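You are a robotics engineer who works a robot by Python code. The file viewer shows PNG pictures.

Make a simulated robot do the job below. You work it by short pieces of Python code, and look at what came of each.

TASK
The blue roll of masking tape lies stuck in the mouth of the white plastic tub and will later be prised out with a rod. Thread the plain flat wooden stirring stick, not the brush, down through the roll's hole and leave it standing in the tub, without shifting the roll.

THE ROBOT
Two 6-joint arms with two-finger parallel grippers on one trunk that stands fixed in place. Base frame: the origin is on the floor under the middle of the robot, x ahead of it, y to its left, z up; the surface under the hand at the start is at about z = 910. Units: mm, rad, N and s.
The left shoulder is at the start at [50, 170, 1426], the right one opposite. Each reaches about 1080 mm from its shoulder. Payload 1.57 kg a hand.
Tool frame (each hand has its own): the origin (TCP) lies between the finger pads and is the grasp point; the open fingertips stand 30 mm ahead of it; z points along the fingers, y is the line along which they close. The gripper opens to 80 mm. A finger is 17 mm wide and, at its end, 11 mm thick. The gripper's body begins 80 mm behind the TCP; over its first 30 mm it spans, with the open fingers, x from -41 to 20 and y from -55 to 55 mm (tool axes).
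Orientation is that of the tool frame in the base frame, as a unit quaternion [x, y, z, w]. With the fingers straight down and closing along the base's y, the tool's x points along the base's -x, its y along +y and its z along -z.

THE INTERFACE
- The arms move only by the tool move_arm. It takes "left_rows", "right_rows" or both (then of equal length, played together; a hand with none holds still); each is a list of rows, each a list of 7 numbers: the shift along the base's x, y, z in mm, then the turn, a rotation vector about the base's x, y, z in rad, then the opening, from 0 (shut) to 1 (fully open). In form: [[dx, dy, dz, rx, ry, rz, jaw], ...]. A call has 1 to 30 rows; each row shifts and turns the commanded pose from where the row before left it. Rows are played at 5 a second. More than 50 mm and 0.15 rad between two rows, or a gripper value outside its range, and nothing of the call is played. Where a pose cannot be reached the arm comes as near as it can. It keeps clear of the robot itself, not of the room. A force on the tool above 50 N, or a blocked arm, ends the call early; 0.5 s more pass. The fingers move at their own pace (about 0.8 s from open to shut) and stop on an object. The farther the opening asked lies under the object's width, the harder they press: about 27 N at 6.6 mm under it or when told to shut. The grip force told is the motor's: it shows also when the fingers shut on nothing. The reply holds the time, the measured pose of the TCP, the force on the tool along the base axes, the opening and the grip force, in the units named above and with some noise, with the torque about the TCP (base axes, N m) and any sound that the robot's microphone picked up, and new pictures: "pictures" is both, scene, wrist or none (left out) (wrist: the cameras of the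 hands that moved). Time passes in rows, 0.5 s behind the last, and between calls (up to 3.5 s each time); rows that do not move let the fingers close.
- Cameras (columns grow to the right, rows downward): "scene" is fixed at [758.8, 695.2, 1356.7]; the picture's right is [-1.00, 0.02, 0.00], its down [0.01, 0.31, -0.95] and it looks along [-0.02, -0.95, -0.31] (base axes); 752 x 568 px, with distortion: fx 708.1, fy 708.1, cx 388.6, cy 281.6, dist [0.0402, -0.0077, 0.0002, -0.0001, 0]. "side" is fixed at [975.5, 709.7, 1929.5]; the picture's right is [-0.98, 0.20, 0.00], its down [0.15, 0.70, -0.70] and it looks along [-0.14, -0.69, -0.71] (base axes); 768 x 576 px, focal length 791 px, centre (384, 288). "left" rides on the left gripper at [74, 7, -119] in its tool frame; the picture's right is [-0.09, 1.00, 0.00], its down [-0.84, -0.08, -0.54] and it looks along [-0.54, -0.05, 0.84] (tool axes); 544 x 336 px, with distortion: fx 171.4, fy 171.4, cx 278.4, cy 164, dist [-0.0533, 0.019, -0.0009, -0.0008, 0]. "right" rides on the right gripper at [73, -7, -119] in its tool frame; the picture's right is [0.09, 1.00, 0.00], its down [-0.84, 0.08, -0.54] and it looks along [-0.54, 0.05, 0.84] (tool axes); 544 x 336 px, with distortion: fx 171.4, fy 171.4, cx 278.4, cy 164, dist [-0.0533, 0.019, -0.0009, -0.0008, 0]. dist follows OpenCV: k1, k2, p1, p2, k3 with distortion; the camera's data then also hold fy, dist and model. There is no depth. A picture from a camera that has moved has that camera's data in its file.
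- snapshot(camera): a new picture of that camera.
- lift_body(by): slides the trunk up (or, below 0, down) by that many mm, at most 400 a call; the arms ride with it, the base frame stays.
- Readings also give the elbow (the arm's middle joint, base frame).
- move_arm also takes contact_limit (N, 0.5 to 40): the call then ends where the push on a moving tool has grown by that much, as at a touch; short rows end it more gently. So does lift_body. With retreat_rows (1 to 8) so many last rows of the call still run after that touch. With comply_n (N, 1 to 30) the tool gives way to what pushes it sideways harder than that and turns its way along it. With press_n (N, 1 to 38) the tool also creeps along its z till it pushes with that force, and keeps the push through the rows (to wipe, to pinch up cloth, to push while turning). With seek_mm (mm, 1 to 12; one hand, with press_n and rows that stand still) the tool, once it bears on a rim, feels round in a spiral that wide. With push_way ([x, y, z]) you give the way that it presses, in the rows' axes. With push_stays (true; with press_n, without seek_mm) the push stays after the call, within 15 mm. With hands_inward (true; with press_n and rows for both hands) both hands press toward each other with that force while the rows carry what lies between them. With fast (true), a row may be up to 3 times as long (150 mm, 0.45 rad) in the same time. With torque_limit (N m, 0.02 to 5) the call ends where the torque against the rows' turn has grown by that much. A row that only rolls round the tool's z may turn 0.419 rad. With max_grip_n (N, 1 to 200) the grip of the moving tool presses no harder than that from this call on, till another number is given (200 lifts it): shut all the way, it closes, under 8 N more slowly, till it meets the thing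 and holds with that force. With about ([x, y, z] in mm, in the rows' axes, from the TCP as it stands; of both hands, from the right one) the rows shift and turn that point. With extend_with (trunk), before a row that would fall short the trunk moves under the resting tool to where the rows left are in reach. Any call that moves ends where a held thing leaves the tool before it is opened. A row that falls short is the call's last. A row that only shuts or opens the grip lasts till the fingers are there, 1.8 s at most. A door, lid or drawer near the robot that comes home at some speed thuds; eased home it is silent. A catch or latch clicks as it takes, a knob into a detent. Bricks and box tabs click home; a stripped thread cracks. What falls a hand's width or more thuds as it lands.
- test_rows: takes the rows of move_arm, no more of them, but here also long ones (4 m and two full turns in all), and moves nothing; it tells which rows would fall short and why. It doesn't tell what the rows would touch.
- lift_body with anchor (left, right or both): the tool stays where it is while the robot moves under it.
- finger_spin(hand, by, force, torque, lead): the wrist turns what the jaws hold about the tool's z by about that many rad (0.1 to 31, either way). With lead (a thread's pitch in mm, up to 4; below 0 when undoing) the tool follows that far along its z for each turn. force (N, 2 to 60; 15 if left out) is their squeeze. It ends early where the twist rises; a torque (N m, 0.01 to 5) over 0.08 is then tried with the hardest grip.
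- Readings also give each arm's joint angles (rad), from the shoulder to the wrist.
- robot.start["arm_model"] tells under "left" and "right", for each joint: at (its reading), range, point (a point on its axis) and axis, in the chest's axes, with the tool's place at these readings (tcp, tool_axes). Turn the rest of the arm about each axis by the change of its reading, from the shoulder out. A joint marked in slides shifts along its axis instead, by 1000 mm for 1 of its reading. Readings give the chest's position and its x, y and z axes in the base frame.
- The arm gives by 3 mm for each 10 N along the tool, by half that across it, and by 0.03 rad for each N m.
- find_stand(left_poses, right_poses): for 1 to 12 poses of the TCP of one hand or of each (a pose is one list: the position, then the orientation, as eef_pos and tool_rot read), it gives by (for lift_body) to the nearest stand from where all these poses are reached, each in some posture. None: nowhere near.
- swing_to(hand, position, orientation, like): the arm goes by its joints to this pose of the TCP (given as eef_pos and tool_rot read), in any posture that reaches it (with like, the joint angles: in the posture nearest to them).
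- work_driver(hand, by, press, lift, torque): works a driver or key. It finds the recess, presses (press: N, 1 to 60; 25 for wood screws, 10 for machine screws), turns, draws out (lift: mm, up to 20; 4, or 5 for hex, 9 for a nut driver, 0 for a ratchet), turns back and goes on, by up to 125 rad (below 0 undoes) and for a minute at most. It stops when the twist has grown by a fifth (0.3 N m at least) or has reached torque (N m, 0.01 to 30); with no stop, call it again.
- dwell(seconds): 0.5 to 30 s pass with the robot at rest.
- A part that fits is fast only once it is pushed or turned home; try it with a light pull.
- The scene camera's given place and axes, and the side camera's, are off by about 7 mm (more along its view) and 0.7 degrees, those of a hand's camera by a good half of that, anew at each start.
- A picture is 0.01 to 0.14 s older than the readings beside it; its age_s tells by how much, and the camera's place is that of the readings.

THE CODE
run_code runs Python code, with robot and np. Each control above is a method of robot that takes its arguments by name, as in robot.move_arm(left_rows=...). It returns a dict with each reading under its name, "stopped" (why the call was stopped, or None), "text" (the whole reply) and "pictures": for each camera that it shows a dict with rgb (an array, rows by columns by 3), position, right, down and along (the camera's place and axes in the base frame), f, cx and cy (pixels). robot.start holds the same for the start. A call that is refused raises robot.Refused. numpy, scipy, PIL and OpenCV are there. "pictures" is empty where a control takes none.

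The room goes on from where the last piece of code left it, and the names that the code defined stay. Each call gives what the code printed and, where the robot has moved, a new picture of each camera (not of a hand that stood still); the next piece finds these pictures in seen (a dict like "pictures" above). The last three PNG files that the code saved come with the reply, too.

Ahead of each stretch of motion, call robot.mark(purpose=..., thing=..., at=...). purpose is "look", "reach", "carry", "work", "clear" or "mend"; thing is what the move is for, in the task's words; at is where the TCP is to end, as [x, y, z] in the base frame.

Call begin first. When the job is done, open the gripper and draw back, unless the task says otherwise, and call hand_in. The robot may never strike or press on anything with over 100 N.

Request:
begin()

```text
The code runs in /workdir/runs/start0.
time_s: 0.0
left_eef_pos: [749.2, 242.6, 1204.3]
left_tool_rot: [0.0, 1.0, 0.0, -0.001]
left_contact_force: [-0.4, 0.1, -0.9]
left_moment: [-0.05, -0.04, -0.01]
left_width: 79.9
left_finger_force: 0.0
left_joint angles: [0.103, 0.0, 0.138, 0.162, 0.0, -1.571, -0.103]
left_elbow: [648.0, 231.7, 1428.4]
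right_eef_pos: [663.5, -292.2, 1204.7]
right_tool_rot: [0.0, 1.0, -0.001, -0.001]
right_contact_force: [-0.1, 0.2, -0.2]
right_moment: [0.02, -0.03, -0.01]
right_width: 80.1
right_finger_force: 0.0
right_joint angles: [0.197, 0.0, 0.105, 0.119, 0.0, -1.571, -0.197]
right_elbow: [565.2, -271.9, 1427.1]
trunk travel left (down, up): [-931.0, 39.0]
chest position: [3.3, -0.4, 1425.9]
chest axes: [[1.0, 0.0, -0.0015], [0.0, 1.0, 0.0001], [0.0015, -0.0001, 1.0]]
at 0 s; pictures: scene, right, left, side
```

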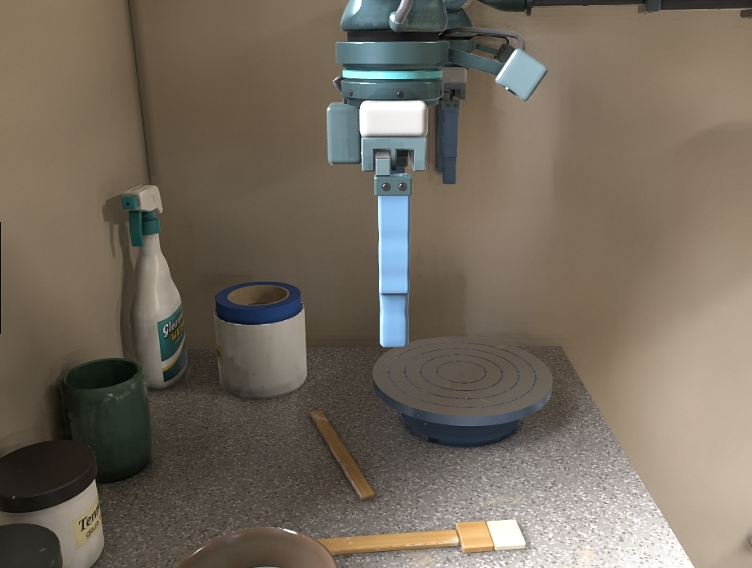

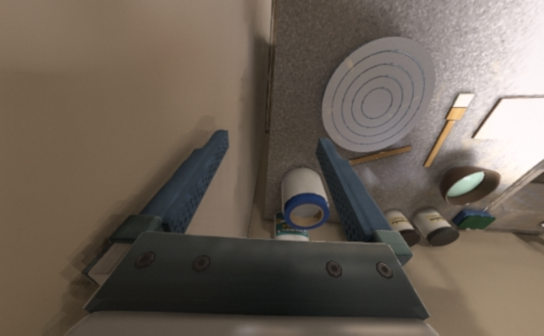

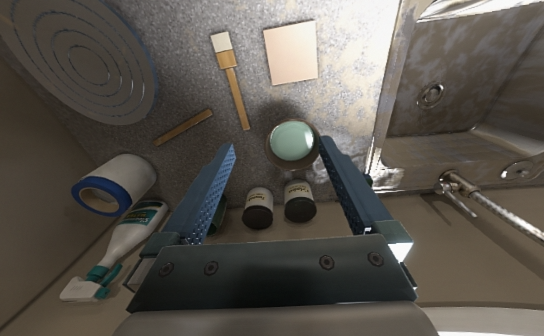

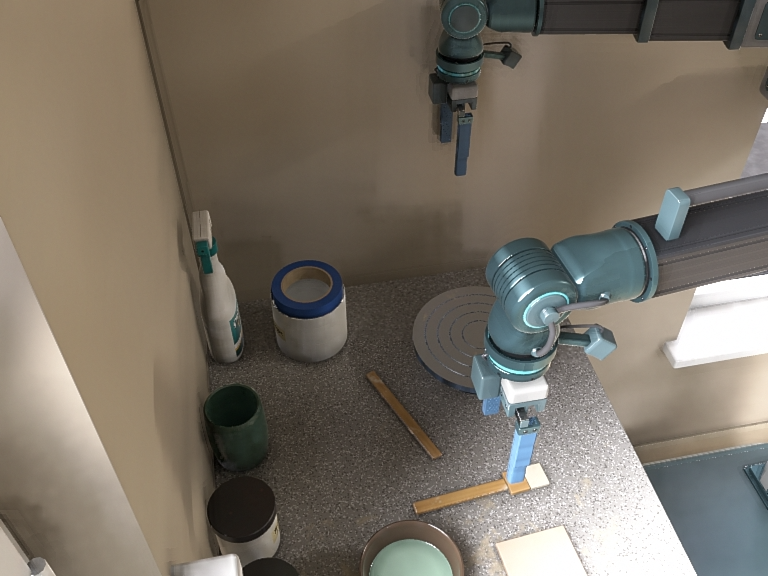

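```python
import cv2, json
from PIL import Image
st=robot.start
print(st.keys())
P=st['pictures']
for k,v in P.items():
    print(k,{a:(b if a!='rgb' else b.shape) for a,b in v.items()})
print(json.dumps(st['arm_model'],default=lambda o: np.array(o).tolist()))
def crop(p,box,s,name):
    im=Image.fromarray(p['rgb']).crop(box); im=im.resize((im.width*s,im.height*s),Image.BICUBIC); im.save(name)
crop(P['scene'],(190,260,410,520),4,'a.png')
crop(P['side'],(250,240,470,480),4,'b.png')
crop(P['left'],(50,80,260,240),5,'c.png')
```

```text
dict_keys(['stopped', 'text', 'time_s', 'left_eef_pos', 'left_tool_rot', 'left_contact_force', 'left_moment', 'left_width', 'left_finger_force', 'left_joint angles', 'left_elbow', 'right_eef_pos', 'right_tool_rot', 'right_contact_force', 'right_moment', 'right_width', 'right_finger_force', 'right_joint angles', 'right_elbow', 'trunk travel left (down, up)', 'chest position', 'chest axes', 'pictures', 'arm_model'])
scene {'position': array([ 758.8,  695.2, 1356.7]), 'right': array([-0.9998,  0.0191,  0.    ]), 'down': array([ 0.006 ,  0.3143, -0.9493]), 'along': array([-0.0181, -0.9491, -0.3143]), 'f': 708.1, 'cx': 388.6, 'cy': 281.6, 'fy': 708.1, 'dist': array([ 0.0402, -0.0077,  0.0002, -0.0001,  0.    ]), 'model': 'radial', 'age_s': 0.025, 'rgb': (568, 752, 3)}
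right {'position': array([ 590.2, -299.9, 1323.4]), 'right': array([-9.220e-02,  9.957e-01,  9.000e-04]), 'down': array([0.8376, 0.077 , 0.5409]), 'along': array([ 0.5385,  0.0507, -0.8411]), 'f': 171.4, 'cx': 278.4, 'cy': 164.0, 'fy': 171.4, 'dist': array([-0.0533,  0.019 , -0.0009, -0.0008,  0.    ]), 'model': 'radial', 'age_s': 0.051, 'rgb': (336, 544, 3)}
left {'position': array([ 676.5,  249.9, 1324. ]), 'right': array([ 0.0948,  0.9955, -0.0011]), 'down': array([ 0.8368, -0.0791,  0.5418]), 'along': array([ 0.5393, -0.0522, -0.8404]), 'f': 171.4, 'cx': 278.4, 'cy': 164.0, 'fy': 171.4, 'dist': array([-0.0533,  0.019 , -0.0009, -0.0008,  0.    ]), 'model': 'radial', 'age_s': 0.038, 'rgb': (336, 544, 3)}
side {'position': array([ 975.5,  709.7, 1929.5]), 'right': array([-0.9791,  0.2035,  0.    ]), 'down': array([ 0.1451,  0.698 , -0.7013]), 'along': array([-0.1427, -0.6866, -0.7129]), 'f': 791.3, 'cx': 384.0, 'cy': 288.0, 'age_s': 0.043, 'rgb': (576, 768, 3)}
{"left": {"at": [0.10315, 0.0, 0.13823, 0.16266, 0.0, -1.57027, -0.10315], "range": [[-1.8675, 1.8675], [0.0, 0.0], [0.0, 0.24435], [0.0, 0.24435], [-2.86234, 2.86234], [-2.00713, 2.00713], [-3.00197, 3.00197]], "point": [[48.0, 170.1, -109.2], [47.8, 170.1, 0.8], [463.9, 213.2, 1.4], [645.6, 232.0, 1.7], [645.6, 232.0, 1.7], [745.1, 242.3, 1.8], [745.2, 242.3, -63.2]], "axis": [[-0.0015, 0.0001, 1.0], [0.0, 0.0, 0.0], [0.9947, 0.103, 0.0015], [0.9947, 0.103, 0.0015], [-0.9947, -0.103, -0.0015], [0.103, -0.9947, 0.0002], [-0.002, 0.0, 1.0]], "slides": [false, false, true, true, false, false, false], "tcp": [745.5, 242.3, -218.2], "tool_axes": [[-1.0, 0.0, -0.002], [0.0, 1.0, 0.0], [0.002, 0.0, -1.0]]}, "right": {"at": [0.19792, 0.00017, 0.10524, 0.11868, 0.0, -1.57027, -0.19809], "range": [[-1.8675, 1.8675], [0.0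, 0.0], [0.0, 0.24435], [0.0, 0.24435], [-2.86234, 2.86234], [-2.00713, 2.00713], [-3.00197, 3.00197]], "point": [[48.0, -169.9, -109.2], [47.8, -169.9, 0.8], [425.6, -245.7, 1.4], [561.5, -272.9, 1.6], [561.5, -272.9, 1.6], [659.5, -292.6, 1.8], [659.7, -292.6, -63.2]], "axis": [[0.0015, -0.0001, -1.0], [0.0, 0.0, 0.0], [0.9805, -0.1967, 0.0015], [0.9805, -0.1967, 0.0015], [0.9805, -0.1967, 0.0015], [-0.1967, -0.9805, -0.0002], [0.002, -0.0001, -1.0]], "slides": [false, false, true, true, false, false, false], "tcp": [660.0, -292.6, -218.2], "tool_axes": [[-1.0, -0.0001, -0.002], [-0.0001, 1.0, -0.0001], [0.002, -0.0001, -1.0]]}}
at 0 s; pictures: a.png, b.png, c.png
```

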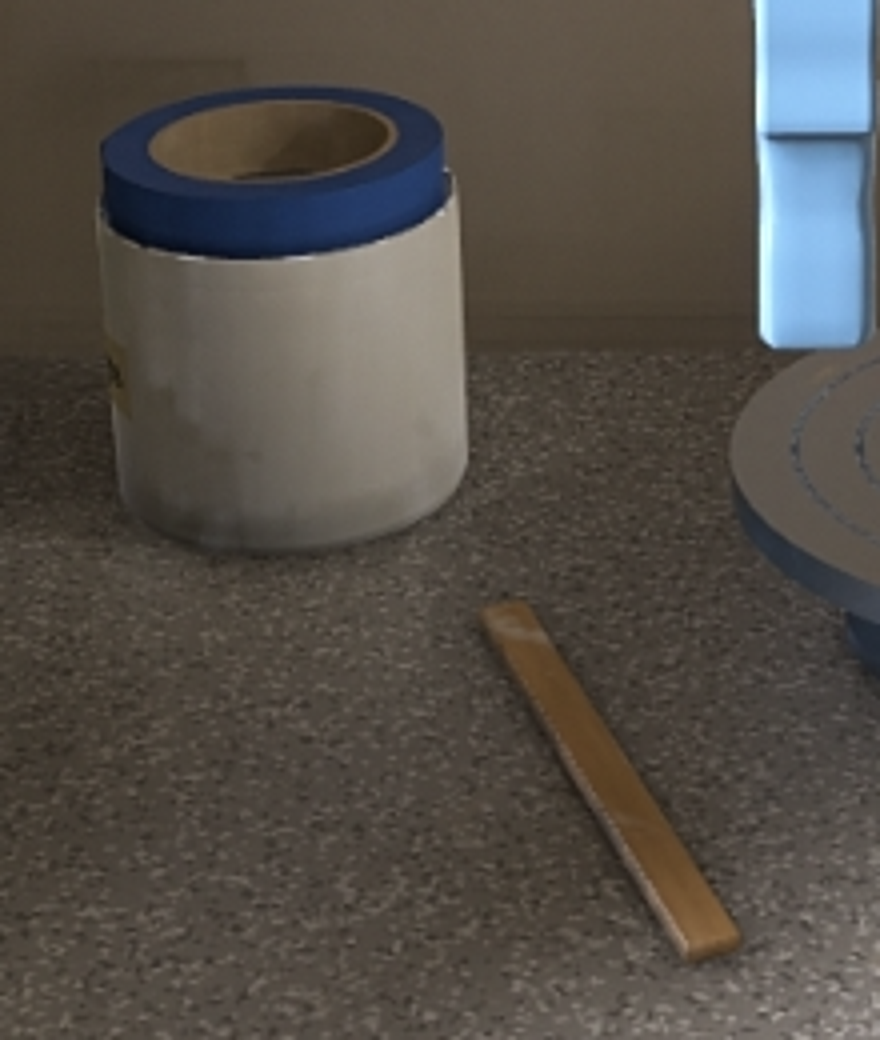

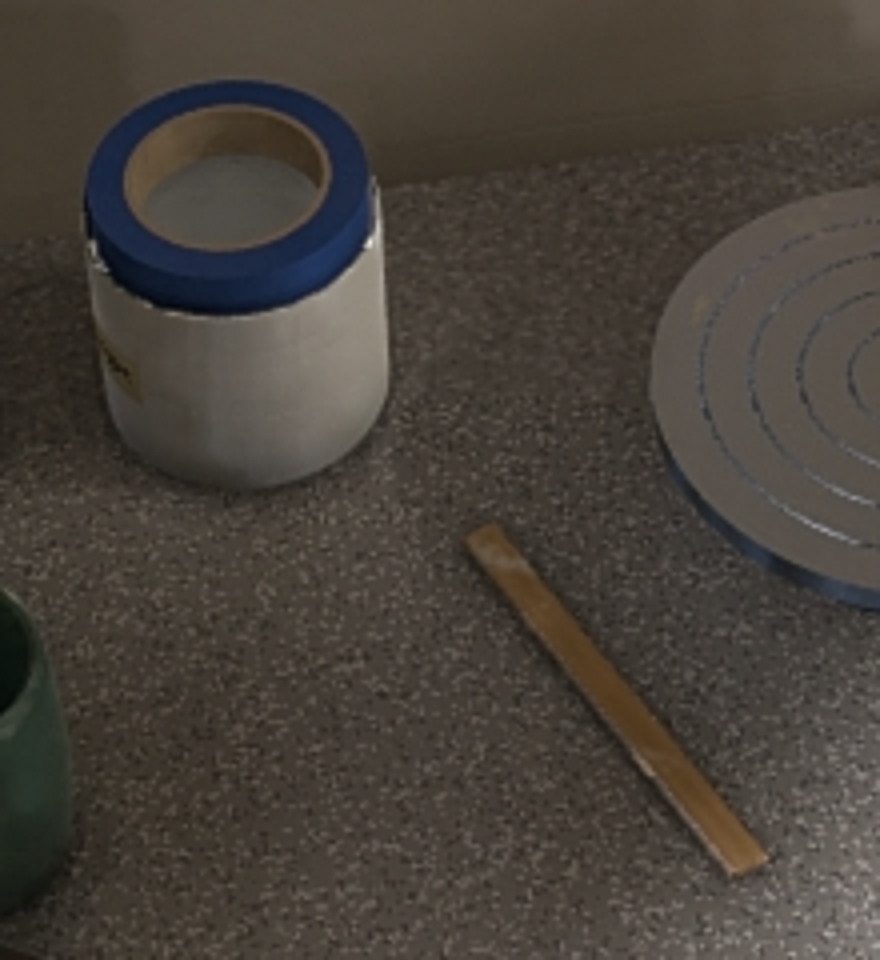

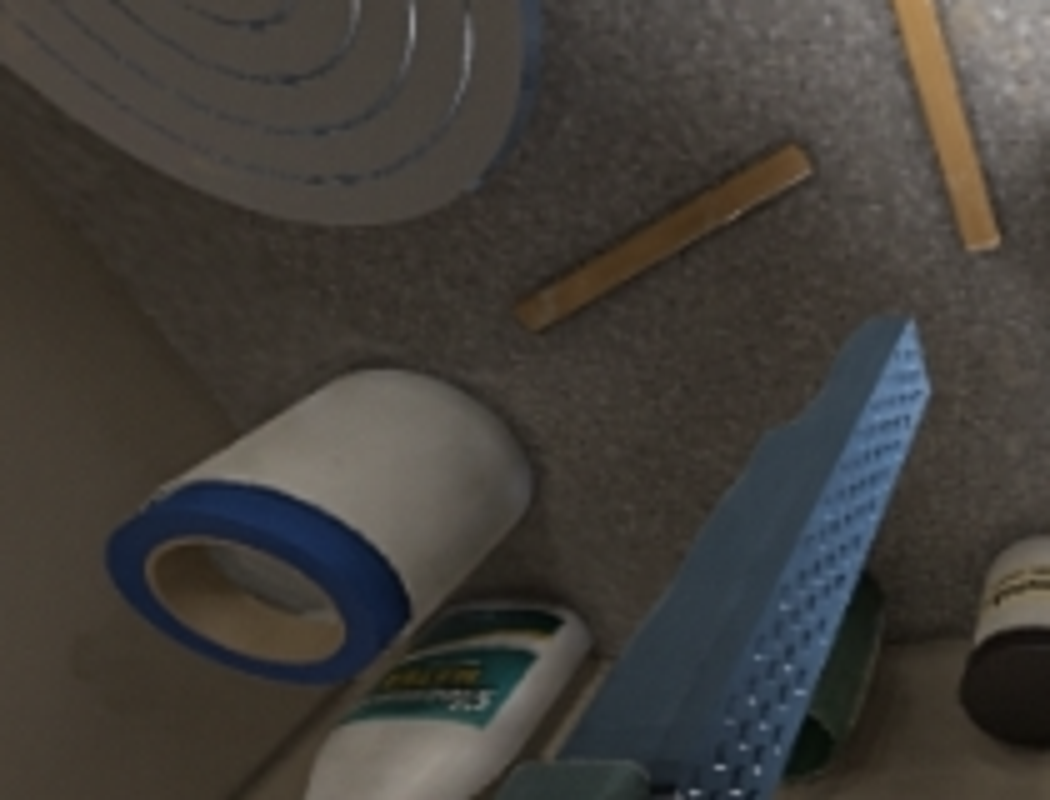

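```python
from scipy.spatial.transform import Rotation as Rot
from scipy.optimize import least_squares
np.set_printoptions(precision=3,suppress=True,linewidth=160)
def KD(p):
    K=np.array([[p['f'],0,p['cx']],[0,p.get('fy',p['f']),p['cy']],[0,0,1.]]); D=np.array(p.get('dist',np.zeros(5)),float); return K,D
def Rm(p): 
    M=np.array([p['right'],p['down'],p['along']],float); u,s,vt=np.linalg.svd(M); return u@vt
def ray(p,uv):
    K,D=KD(p); n=cv2.undistortPointsIter(np.array([[uv]],float),K,D,None,None,(3,100,1e-9))[0,0]
    d=Rm(p).T@np.array([n[0],n[1],1.]); return np.array(p['position'],float),d/np.linalg.norm(d)
def proj(p,X):
    K,D=KD(p); X=np.atleast_2d(np.array(X,float)); c=(X-p['position'])@Rm(p).T
    return cv2.projectPoints(c,np.zeros(3),np.zeros(3),K,D)[0][:,0]
def atz(p,uv,z):
    o,d=ray(p,uv); return o+d*(z-o[2])/d[2]
def tri(obs):
    A=np.zeros((3,3));b=np.zeros(3)
    for p,uv in obs:
        o,d=ray(p,uv); M=np.eye(3)-np.outer(d,d); A+=M;b+=M@o
    X=np.linalg.solve(A,b); return X,[ (proj(p,X)[0]-uv).round(1) for p,uv in obs]
def c2(o,s,xy): return np.array([o[0]+(xy[0]+.5)/s-.5,o[1]+(xy[1]+.5)/s-.5])
sc=lambda *a:c2((190,260),4,a); sd=lambda *a:c2((250,240),4,a); lf=lambda *a:c2((50,80),5,a)
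crop(P['right'],(260,120,440,250),6,'a.png')
far=[(P['scene'],sc(503,603)),(P['side'],sd(480,530)),(P['left'],lf(522,320))]
near=[(P['scene'],sc(714,942)),(P['side'],sd(750,864)),(P['left'],lf(803,160))]
for nm,o in (('far',far),('near',near)):
    print(nm,tri(o)); print([atz(p,uv,916) for p,uv in o])
hole=[(P['scene'],sc(273,141)),(P['side'],sd(227,177)),(P['left'],lf(246,601))]
print(tri(hole))
```

```text
far (array([834.288, -77.833, 934.718]), [array([-0.8,  0.9]), array([ 0.7, -4.7]), array([ 2.9, -0.4])])
[array([ 836.834, -114.435,  916.   ]), array([834.576, -83.251, 916.   ]), array([ 842.104, -102.249,  916.   ])]
near (array([768.875,  90.725, 930.917]), [array([-1.2,  1.8]), array([-1.3, -6. ]), array([ 3. , -1.4])])
[array([767.974,  66.496, 916.   ]), array([766.435,  91.941, 916.   ]), array([774.768,  76.483, 916.   ])]
(array([ 913.088, -180.923, 1048.258]), [array([-0.2,  0.8]), array([ 1.5, -3.9]), array([ 3.5, -0.2])])
at 0 s; pictures: a.png
```

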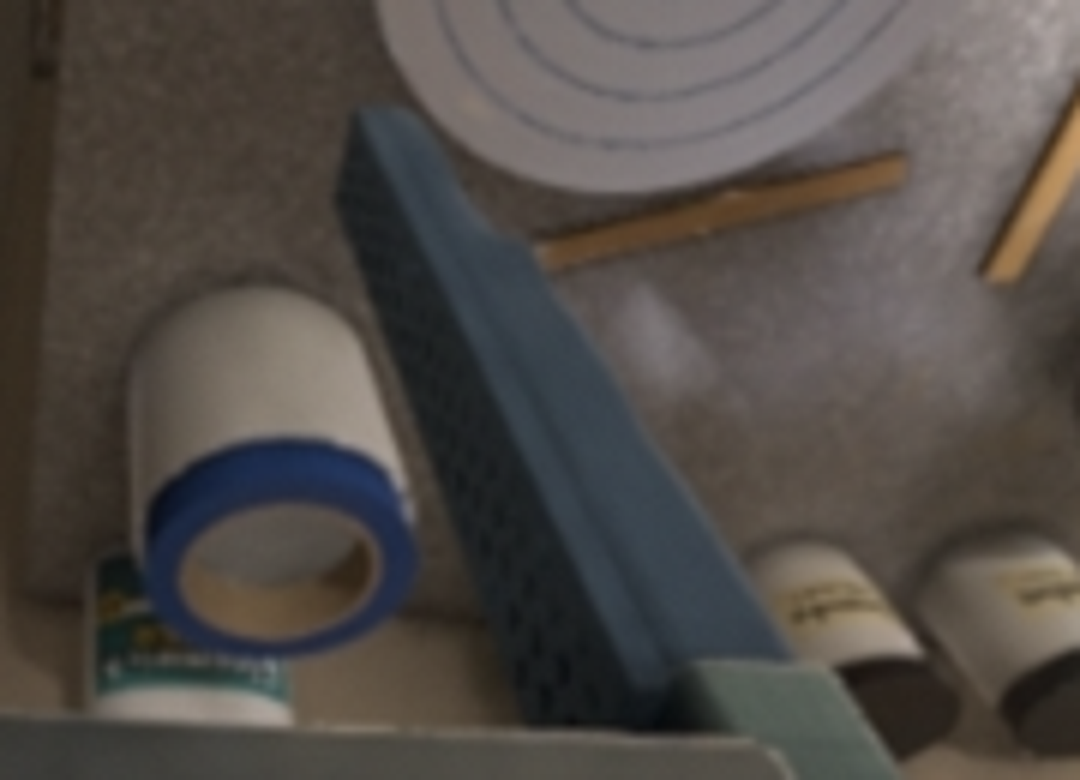

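```python
def cropg(p,box,s,name,step=10,pts=None,gain=1.0):
    im=np.array(Image.fromarray(p['rgb']).crop(box).resize(((box[2]-box[0])*s,(box[3]-box[1])*s),Image.BICUBIC))
    im=np.clip(im.astype(float)*gain,0,255).astype(np.uint8).copy()
    for x in range((box[0]//step+1)*step,box[2],step):
        X=int((x-box[0]+.5)*s); cv2.line(im,(X,0),(X,8),(255,255,0),1)
        if x%(2*step)==0: cv2.putText(im,str(x),(X-12,20),0,0.4,(255,255,0),1)
    for y in range((box[1]//step+1)*step,box[3],step):
        Y=int((y-box[1]+.5)*s); cv2.line(im,(0,Y),(8,Y),(255,255,0),1)
        if y%(2*step)==0: cv2.putText(im,str(y),(10,Y+4),0,0.4,(255,255,0),1)
    if pts is not None:
        for u,v in pts:
            if abs(u)<5000 and abs(v)<5000: cv2.circle(im,(int(round((u-box[0]+.5)*s-.5)),int(round((v-box[1]+.5)*s-.5))),2,(255,0,0),-1)
    Image.fromarray(im).save(name)
cropg(P['scene'],(300,300,560,568),4,'a.png',gain=1.3)
cropg(P['side'],(360,370,620,576),5,'b.png',gain=1.2)
cropg(P['left'],(130,0,350,180),5,'c.png',gain=1.2)
```

```text
at 0 s; pictures: a.png, b.png, c.png
```

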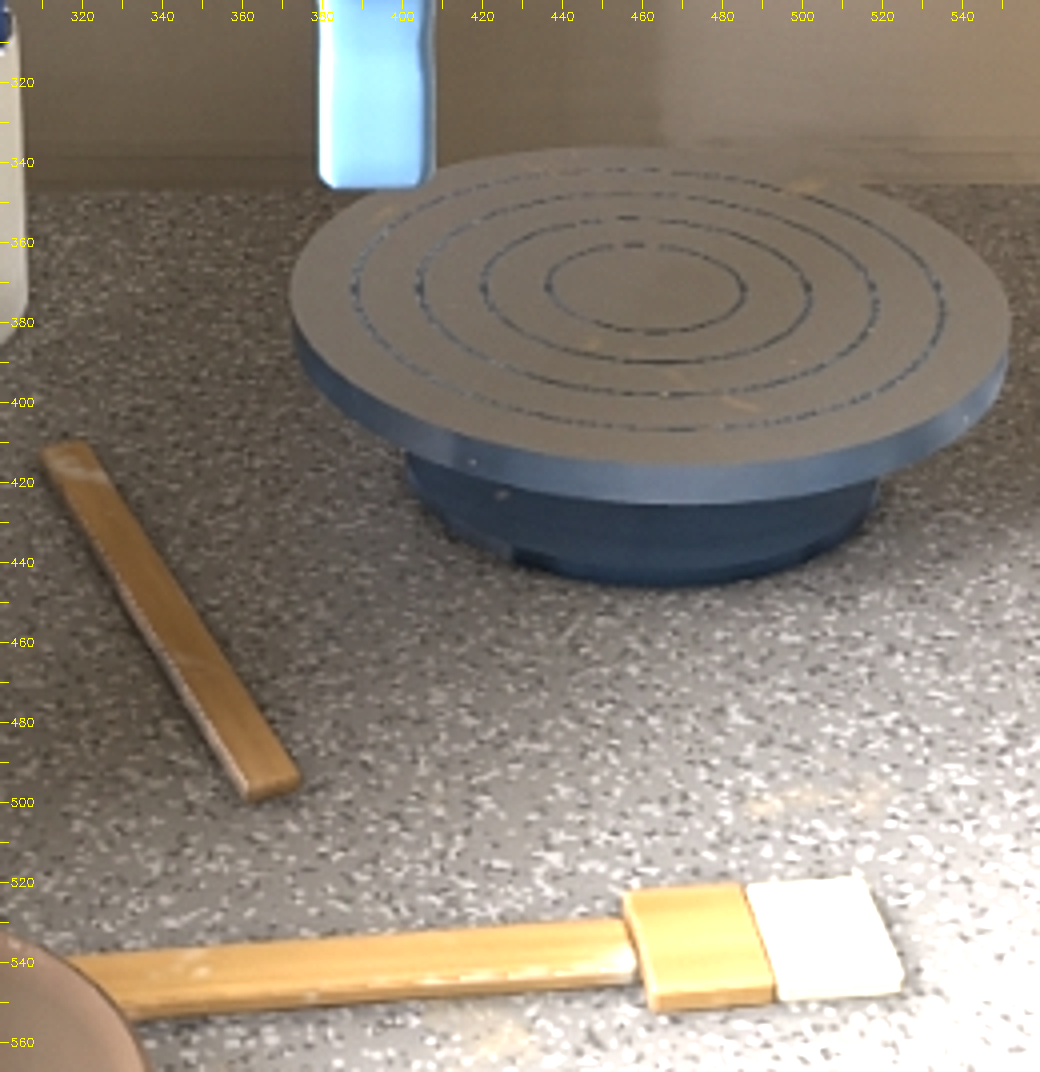

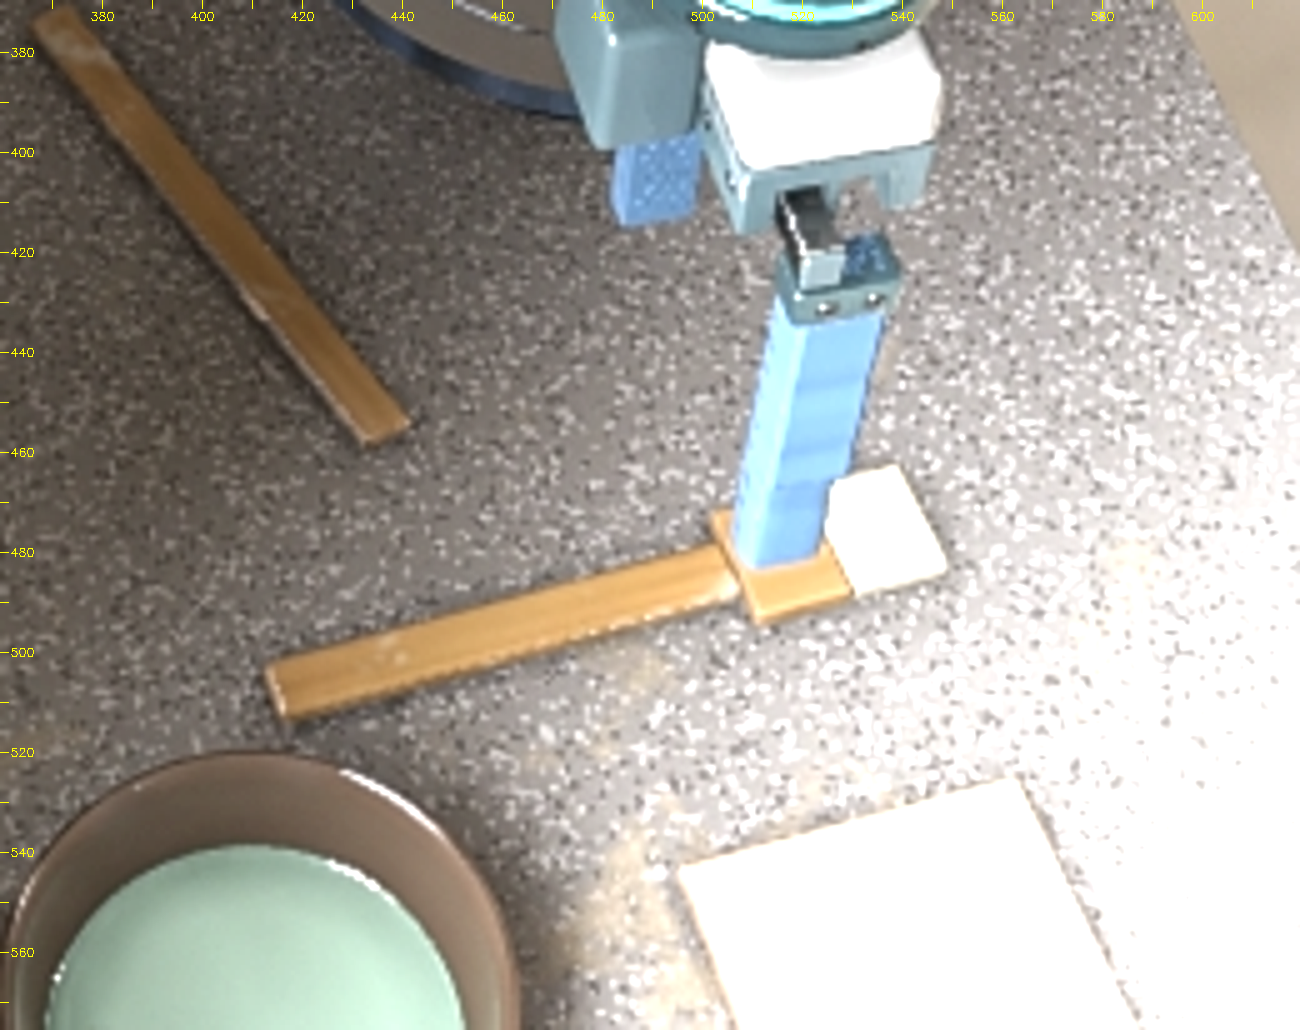

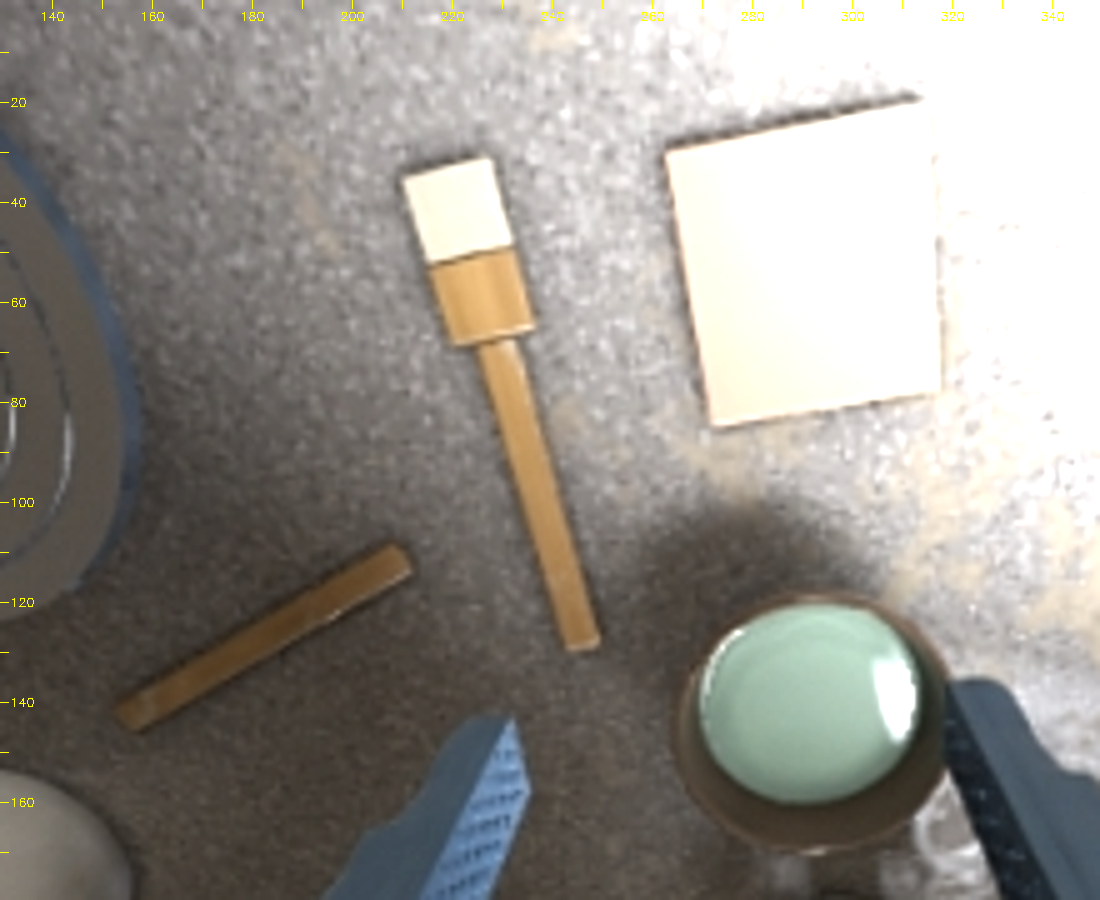

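```python
cropg(P['right'],(310,30,544,230),5,'a.png',gain=1.2)
cropg(P['side'],(400,40,540,200),6,'b.png',gain=1.4)
cropg(P['scene'],(320,60,500,360),4,'c.png',gain=1.2)
```

```text
at 0 s; pictures: a.png, b.png, c.png
```

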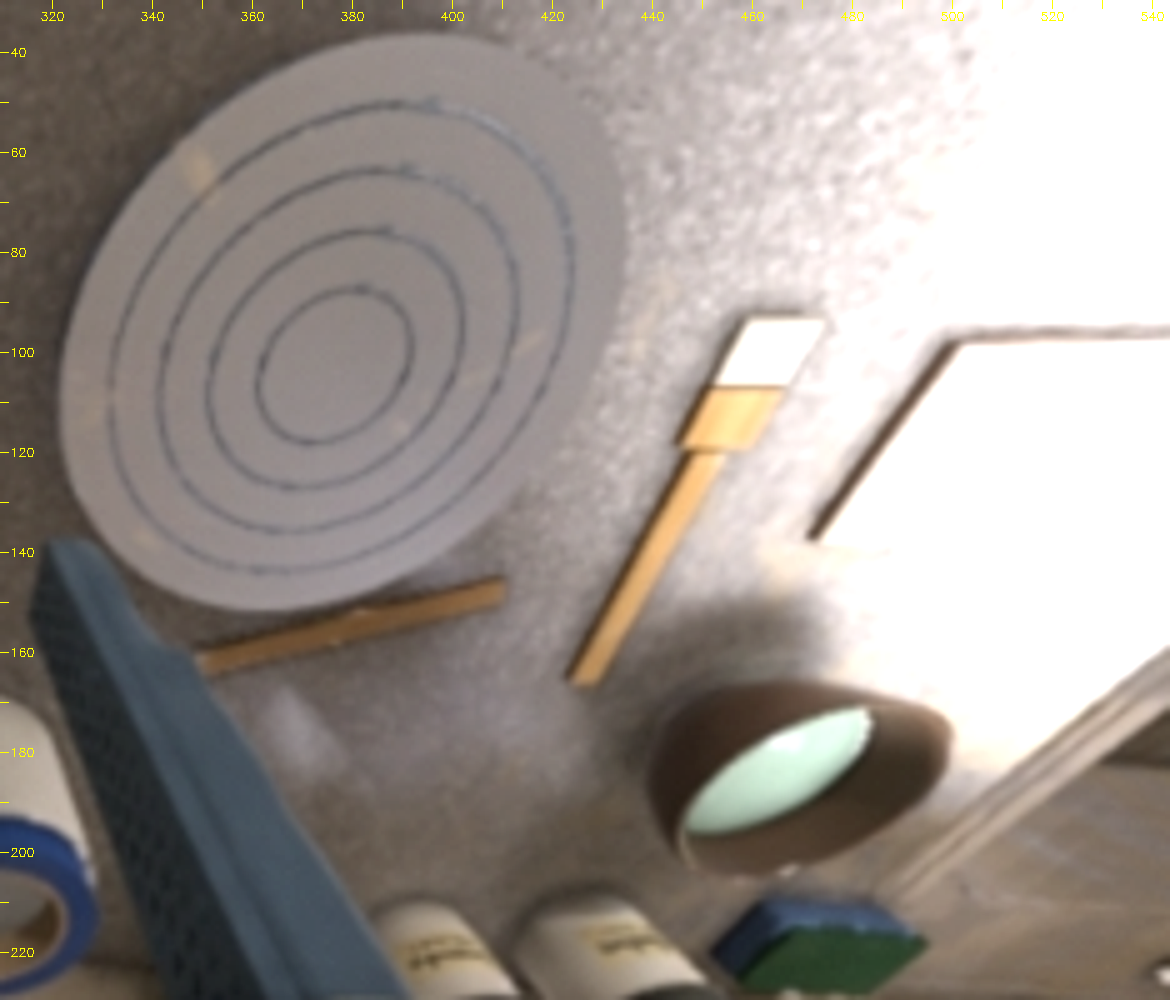

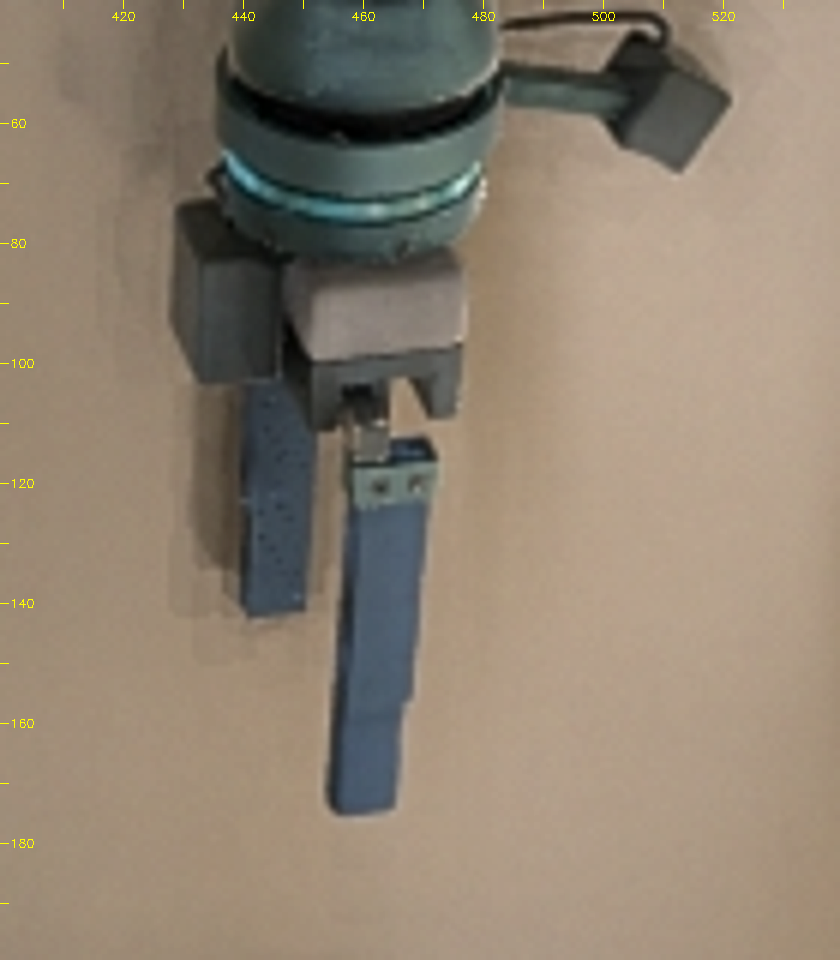

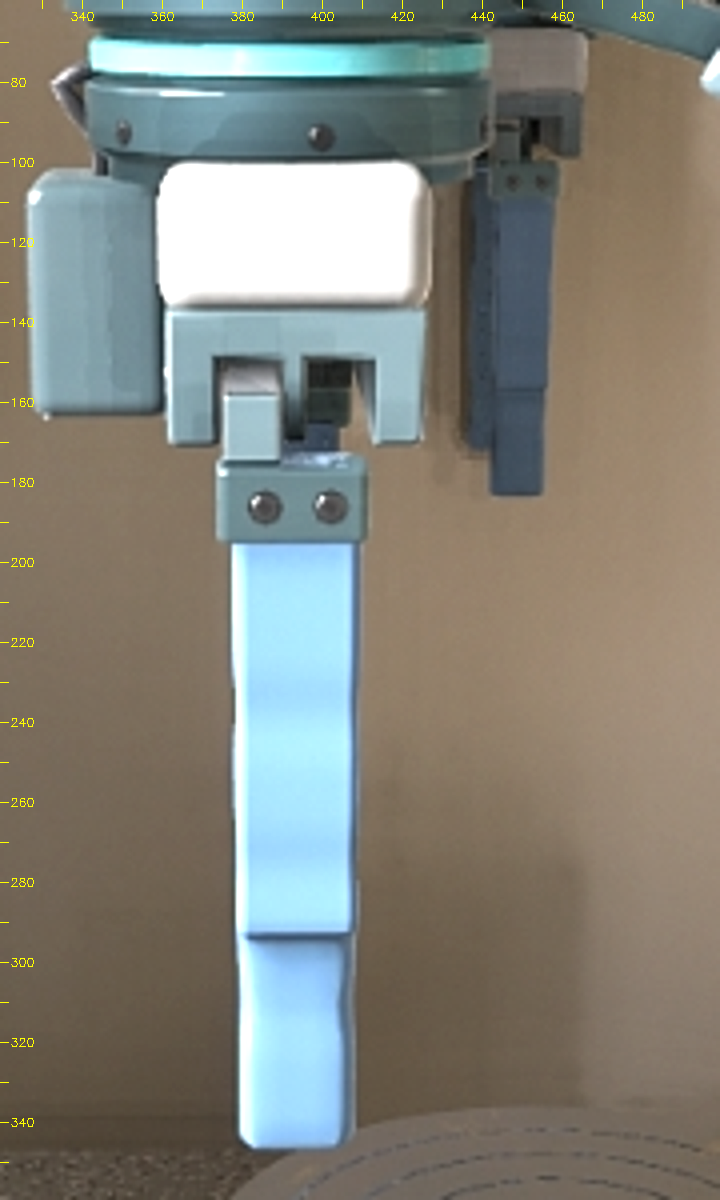

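```python
S=lambda *a:c2((300,300),4,a); D_=lambda *a:c2((360,370),5,a); L=lambda *a:c2((130,0),5,a); R_=lambda *a:c2((310,30),5,a)
r6=lambda *a:c2((260,120),6,a)
obs={
 'farL':dict(scene=S(41,447),side=sd(464,539),left=L(135,731)),
 'farR':dict(scene=S(82,440),side=sd(496,522),left=L(114,708)),
 'nearL':dict(scene=S(247,788),side=D_(367,440),left=L(412,569),right=R_(503,598)),
 'nearR':dict(scene=S(299,776),side=D_(409,421),left=L(396,544),right=R_(503,579)),
 'br1':dict(scene=S(862,876),side=D_(897,465),left=L(404,178),right=R_(746,319)),
 'br2':dict(scene=S(904,978),side=D_(947,567),left=L(491,158),right=R_(826,319)),
 'br3':dict(scene=S(624,891),side=D_(711,513),left=L(453,346),right=R_(680,445)),
 'br4':dict(scene=S(651,992),side=D_(757,616),left=L(535,327),right=R_(747,449)),
 'brend':dict(side=D_(275,690),left=L(582,648),right=R_(584,685)),
 'tile1':dict(side=D_(679,866),left=L(712,427),right=R_(815,541)),
 'tile2':dict(side=D_(1019,779),left=L(666,152),right=R_(957,343)),
 'tt':dict(scene=S(646,287),right=R_(334,367)),
 'hole':dict(scene=sc(273,140),side=sd(227,176),left=lf(248,600),right=r6(281,572)),
}
known=[('scene',(749.2,292,1174.3),(393.5,346.5)),('side',(749.2,292,1174.3),(516.5,482)),('side',(749.2,202.6,1174.3),(491.3,413.5)),
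 ('scene',(663.5,-242.5,1174.7),(448.7,182.8)),('side',(663.5,-242.5,1174.7),(460.3,174.8)),('side',(663.5,-332.2,1174.7),(445.3,141.8)),
 ('left',(749.2,202.6,1174.3),(L(512,716)+L(529,790))/2),('right',(663.5,-252.2,1174.7),(r6(360,108)+r6(336,195))/2)]
cams=['scene','side','left','right']
def corr(p,c):
    q=dict(p); M=Rm(p); M2=Rot.from_rotvec(c[3:]).as_matrix().T@M  # camera-axes turn
    q['position']=np.array(p['position'])+M.T@c[:3]; q['right'],q['down'],q['along']=M2; return q
names=list(obs)
X0=np.array([tri([(P[c],uv) for c,uv in obs[n].items()])[0] for n in names])
def res(x):
    C={c:corr(P[c],x[6*i:6*i+6]) for i,c in enumerate(cams)}; X=x[24:].reshape(-1,3); r=[]
    for n,Xn in zip(names,X):
        for c,uv in obs[n].items(): r+=list((proj(C[c],Xn)[0]-uv)/0.5)
    for c,Xk,uv in known: r+=list((proj(C[c],Xk)[0]-uv)/1.2)
    for i,c in enumerate(cams):
        k=1 if i<2 else .55
        r+=list(x[6*i:6*i+3]/(np.array([4,4,7])*k))+list(x[6*i+3:6*i+6]/(0.008*k))
    z=X[:4,2]; r+=list((z-z.mean())/0.5)
    return np.array(r)
sol=least_squares(res,np.r_[np.zeros(24),X0.ravel()],x_scale=np.r_[np.tile([1,1,1,.002,.002,.002],4),np.ones(X0.size)])
CC={c:sol.x[6*i:6*i+6] for i,c in enumerate(cams)}
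print(CC, sol.cost, len(sol.fun))
cov=np.linalg.inv(sol.jac.T@sol.jac); sg=np.sqrt(np.diag(cov))[24:].reshape(-1,3)
XX=dict(zip(names,sol.x[24:].reshape(-1,3)))
C={c:corr(P[c],CC[c]) for c in cams}
for n,s in zip(names,sg): print(n,XX[n].round(1),s.round(1),[(proj(C[c],XX[n])[0]-uv).round(1) for c,uv in obs[n].items()])
for c,Xk,uv in known: print(c,(proj(C[c],Xk)[0]-uv).round(1))
F=(XX['farL']+XX['farR'])/2;N=(XX['nearL']+XX['nearR'])/2
print(F,N,np.linalg.norm(F-N),np.linalg.norm(XX['farL']-XX['farR']),np.linalg.norm(XX['nearL']-XX['nearR']),np.degrees(np.arctan2(*(F-N)[[1,0]])))
```

```text
{'scene': array([ 0.627,  1.041, -7.789, -0.01 , -0.004,  0.004]), 'side': array([-0.649,  0.949,  4.938,  0.005, -0.005,  0.002]), 'left': array([ 2.053, -1.935,  1.389,  0.004,  0.006, -0.002]), 'right': array([ 2.87 ,  1.997,  5.426, -0.002, -0.   ,  0.006])} 17.791470689875712 134
farL [846.9 -91.  914.3] [1.1 1.7 1.5] [array([-0.3,  0.3]), array([ 0.2, -0.3]), array([-0.1, -0.2])]
farR [833.6 -96.2 914.2] [1.1 1.7 1.5] [array([ 0.4, -0. ]), array([-0.4,  0.2]), array([-0. ,  0.1])]
nearL [778.1  84.7 914.2] [1.  1.2 1.5] [array([ 0.1, -0.1]), array([0.3, 0.1]), array([0. , 0.2]), array([-0.3,  0.5])]
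nearR [765.   80.2 914.1] [0.9 1.2 1.5] [array([-0.1,  0.1]), array([-0.3, -0.2]), array([-0.2, -0.2]), array([ 0.5, -0.1])]
br1 [628.  125.1 915.6] [1.  1.2 1.6] [array([0. , 0.3]), array([-0. , -0.2]), array([-0.3, -0. ]), array([0.2, 0.3])]
br2 [625.1 161.  915.5] [1.  1.2 1.7] [array([-0. , -0.1]), array([0.2, 0.1]), array([ 0.1, -0.1]), array([-0.2,  0.3])]
br3 [686.4 130.1 916.1] [1.  1.2 1.6] [array([-0.1,  0. ]), array([ 0.2, -0.1]), array([ 0.1, -0.2]), array([-0.2,  0.3])]
br4 [683.9 165.2 915.8] [1.  1.2 1.6] [array([ 0. , -0.1]), array([0.1, 0.2]), array([-0.1,  0.4]), array([-0. , -0.3])]
brend [824.4 160.  917.2] [1.1 1.3 1.9] [array([-0.1, -0.2]), array([0.4, 0.2]), array([ 0. , -0.5])]
tile1 [728.7 234.4 917.3] [1.1 1.3 1.9] [array([0.3, 0. ]), array([-0.1,  0.1]), array([-0.1,  0.3])]
tile2 [629.4 227.9 915.5] [1.1 1.3 1.9] [array([-0.5,  0. ]), array([ 0. , -0.2]), array([ 0.1, -0.3])]
tt [657.3 -90.4 968.2] [1.  1.3 1.3] [array([-0., -0.]), array([ 0., -0.])]
hole [ 921.  -197.3 1033.8] [1.1 1.5 1.3] [array([ 0. , -0.3]), array([-0. , -0.1]), array([0.4, 0. ]), array([-0. , -0.4])]
scene [ 0.2 -0.3]
side [-0.5 -0.3]
side [0.2 1.3]
scene [-0.6 -0.1]
side [-0.3  0.4]
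side [0.  0.7]
left [ 0.3 -0.6]
right [0.7 0.3]
[840.277 -93.63  914.288] [771.53   82.426 914.126] 189.00164881517662 14.27592401393902 13.898297359536556 -68.67031262469348
at 0 s; pictures: none, as the robot has not moved
```

```python
r=robot.test_rows(left_rows=[[0,0,-30,0,0,0,1]]*9); print(r['text'])
r=robot.test_rows(left_rows=[[0,0,-30,0,0,0,1]]*9,right_rows=[[0,0,-30,0,0,0,1]]*9); print(r['text'])
print('counter/right wall',[atz(C['scene'],uv,910).round() for uv in [(320,347),(560,346),(690,565)]])
print('side',[atz(C['side'],uv,910).round() for uv in [(360,286),(470,268),(595,372),(695,572),(212,400),(212,470)]])
print('right cam',[atz(C['right'],uv,910).round() for uv in [(272,20),(268,150),(266,215)]])
print('bottle top',tri([(C['scene'],(145,187)),(C['side'],(202,213))]))
print('mug',tri([(C['scene'],(103,374)),(C['side'],(232,405))]))
```

```text
left hand would fall short: row 1, 2, 3, 4, 5, 6, 7, 8, 9 (row 1: the arm can't take that pose from this posture; short by 29.0 mm and 0.0 rad; no clear posture reaches the last pose from here; with extend_with the robot looks for a place from which the rows are in reach)
left hand would fall short: row 1, 2, 3, 4, 5, 6, 7, 8, 9 (row 1: the arm can't take that pose from this posture; short by 29.0 mm and 0.0 rad; no clear posture reaches the last pose from here; with extend_with the robot looks for a place from which the rows are in reach)
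right hand would fall short: row 1, 2, 3, 4, 5, 6, 7, 8, 9 (row 1: the arm can't take that pose from this posture; short by 29.0 mm and 0.0 rad; no clear posture reaches the last pose from here; with extend_with the robot looks for a place from which the rows are in reach)
counter/right wall [array([ 850., -299.,  910.]), array([ 481., -293.,  910.]), array([483., 183., 910.])]
side [array([ 819., -296.,  910.]), array([ 611., -301.,  910.]), array([479., -22., 910.]), array([480., 325., 910.]), array([1095.,  -93.,  910.]), array([1102.,   36.,  910.])]
right cam [array([ 538., -312.,  910.]), array([ 815., -304.,  910.]), array([1076., -297.,  910.])]
bottle top (array([1062.952, -231.212, 1174.76 ]), [array([ 1.7, -0.7]), array([-1.3,  1. ])])
mug (array([1055.029,    6.602, 1018.249]), [array([-0.2,  0.1]), array([ 0.1, -0.1])])
at 0 s; pictures: scene, side
```

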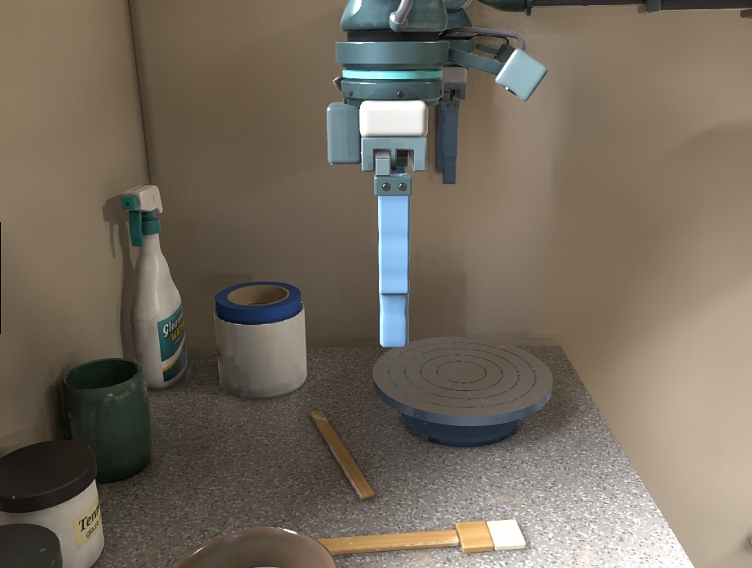

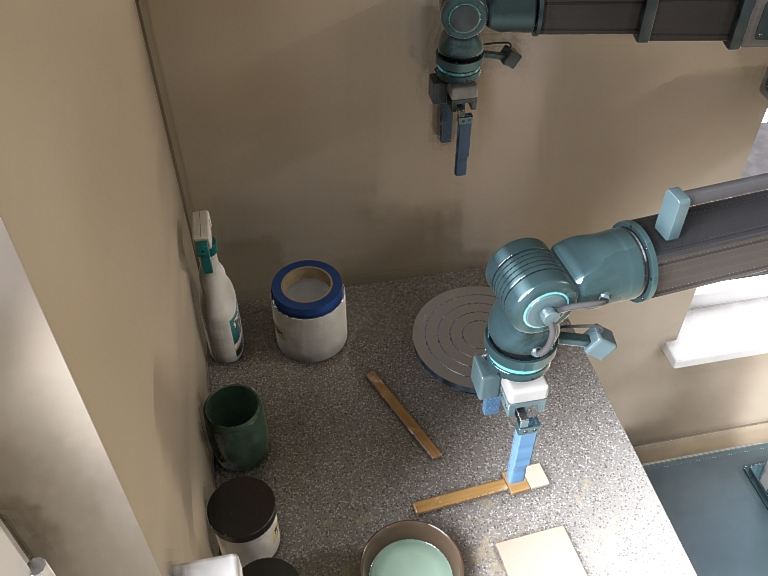

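```python
def blue_contours(p,box,s=6):
    im=np.array(Image.fromarray(p['rgb']).crop(box).resize(((box[2]-box[0])*s,(box[3]-box[1])*s),Image.BICUBIC)).astype(float)
    d=(im[...,2]-im[...,0])/(im.sum(2)+20)
    m=(cv2.GaussianBlur(d,(0,0),2)>0.03).astype(np.uint8)
    cs,h=cv2.findContours(m,cv2.RETR_CCOMP,cv2.CHAIN_APPROX_NONE)
    inner=max([c for c,hh in zip(cs,h[0]) if hh[3]>=0],key=cv2.contourArea)[:,0]
    return np.array([c2(box[:2],s,q) for q in inner[::12]])
boxes=dict(scene=(205,270,315,335),side=(262,250,355,330),left=(62,168,140,225),right=(278,186,334,234))
con={c:blue_contours(P[c],boxes[c]) for c in cams}
def circ(x,r=None,n=240):
    nn=np.array([x[3],x[4],1.]);nn/=np.linalg.norm(nn);a=np.cross([0,1,0],nn);a/=np.linalg.norm(a);b=np.cross(nn,a)
    t=np.linspace(0,2*np.pi,n,endpoint=False);return x[:3]+(x[5] if r is None else r)*(np.outer(np.cos(t),a)+np.outer(np.sin(t),b))
def dist_poly(pts,poly):
    a=poly;b=np.roll(poly,-1,0);d=b-a
    t=np.clip(((pts[:,None]-a)*d).sum(2)/(d*d).sum(1),0,1);return np.linalg.norm(pts[:,None]-(a+t[...,None]*d),axis=2).min(1)
f=lambda x:np.concatenate([dist_poly(con[c],proj(C[c],circ(x))) for c in cams])
s=least_squares(f,[921,-197,1034,0,0,40],x_scale=[1,1,1,.02,.02,1]);ROLL=s.x;print(ROLL,np.sqrt((s.fun**2).mean()))
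def cyl(c,r,z):return circ(np.array([c[0],c[1],z,0,0,r]),n=40)
for c,nm,bx,sk in (('scene','a.png',(200,270,320,410),6),('side','b.png',(255,250,365,375),7)):
    cropg(P[c],bx,sk,nm,gain=1.5,pts=proj(C[c],np.vstack([circ(ROLL,n=40),circ(ROLL,ROLL[5]-2.5,40),circ(ROLL,55,40),cyl(ROLL,56,910)])))
print('turntable r',[np.linalg.norm(atz(C['scene'],uv,968)[:2]-XX['tt'][:2]) for uv in (S(291,300),S(1011,320))])
```

```text
[ 921.4   -196.891 1034.442   -0.007    0.003   41.949] 0.4380325729413765
turntable r [np.float64(110.03160897810264), np.float64(110.1096560874694)]
at 0 s; pictures: a.png, b.png
```

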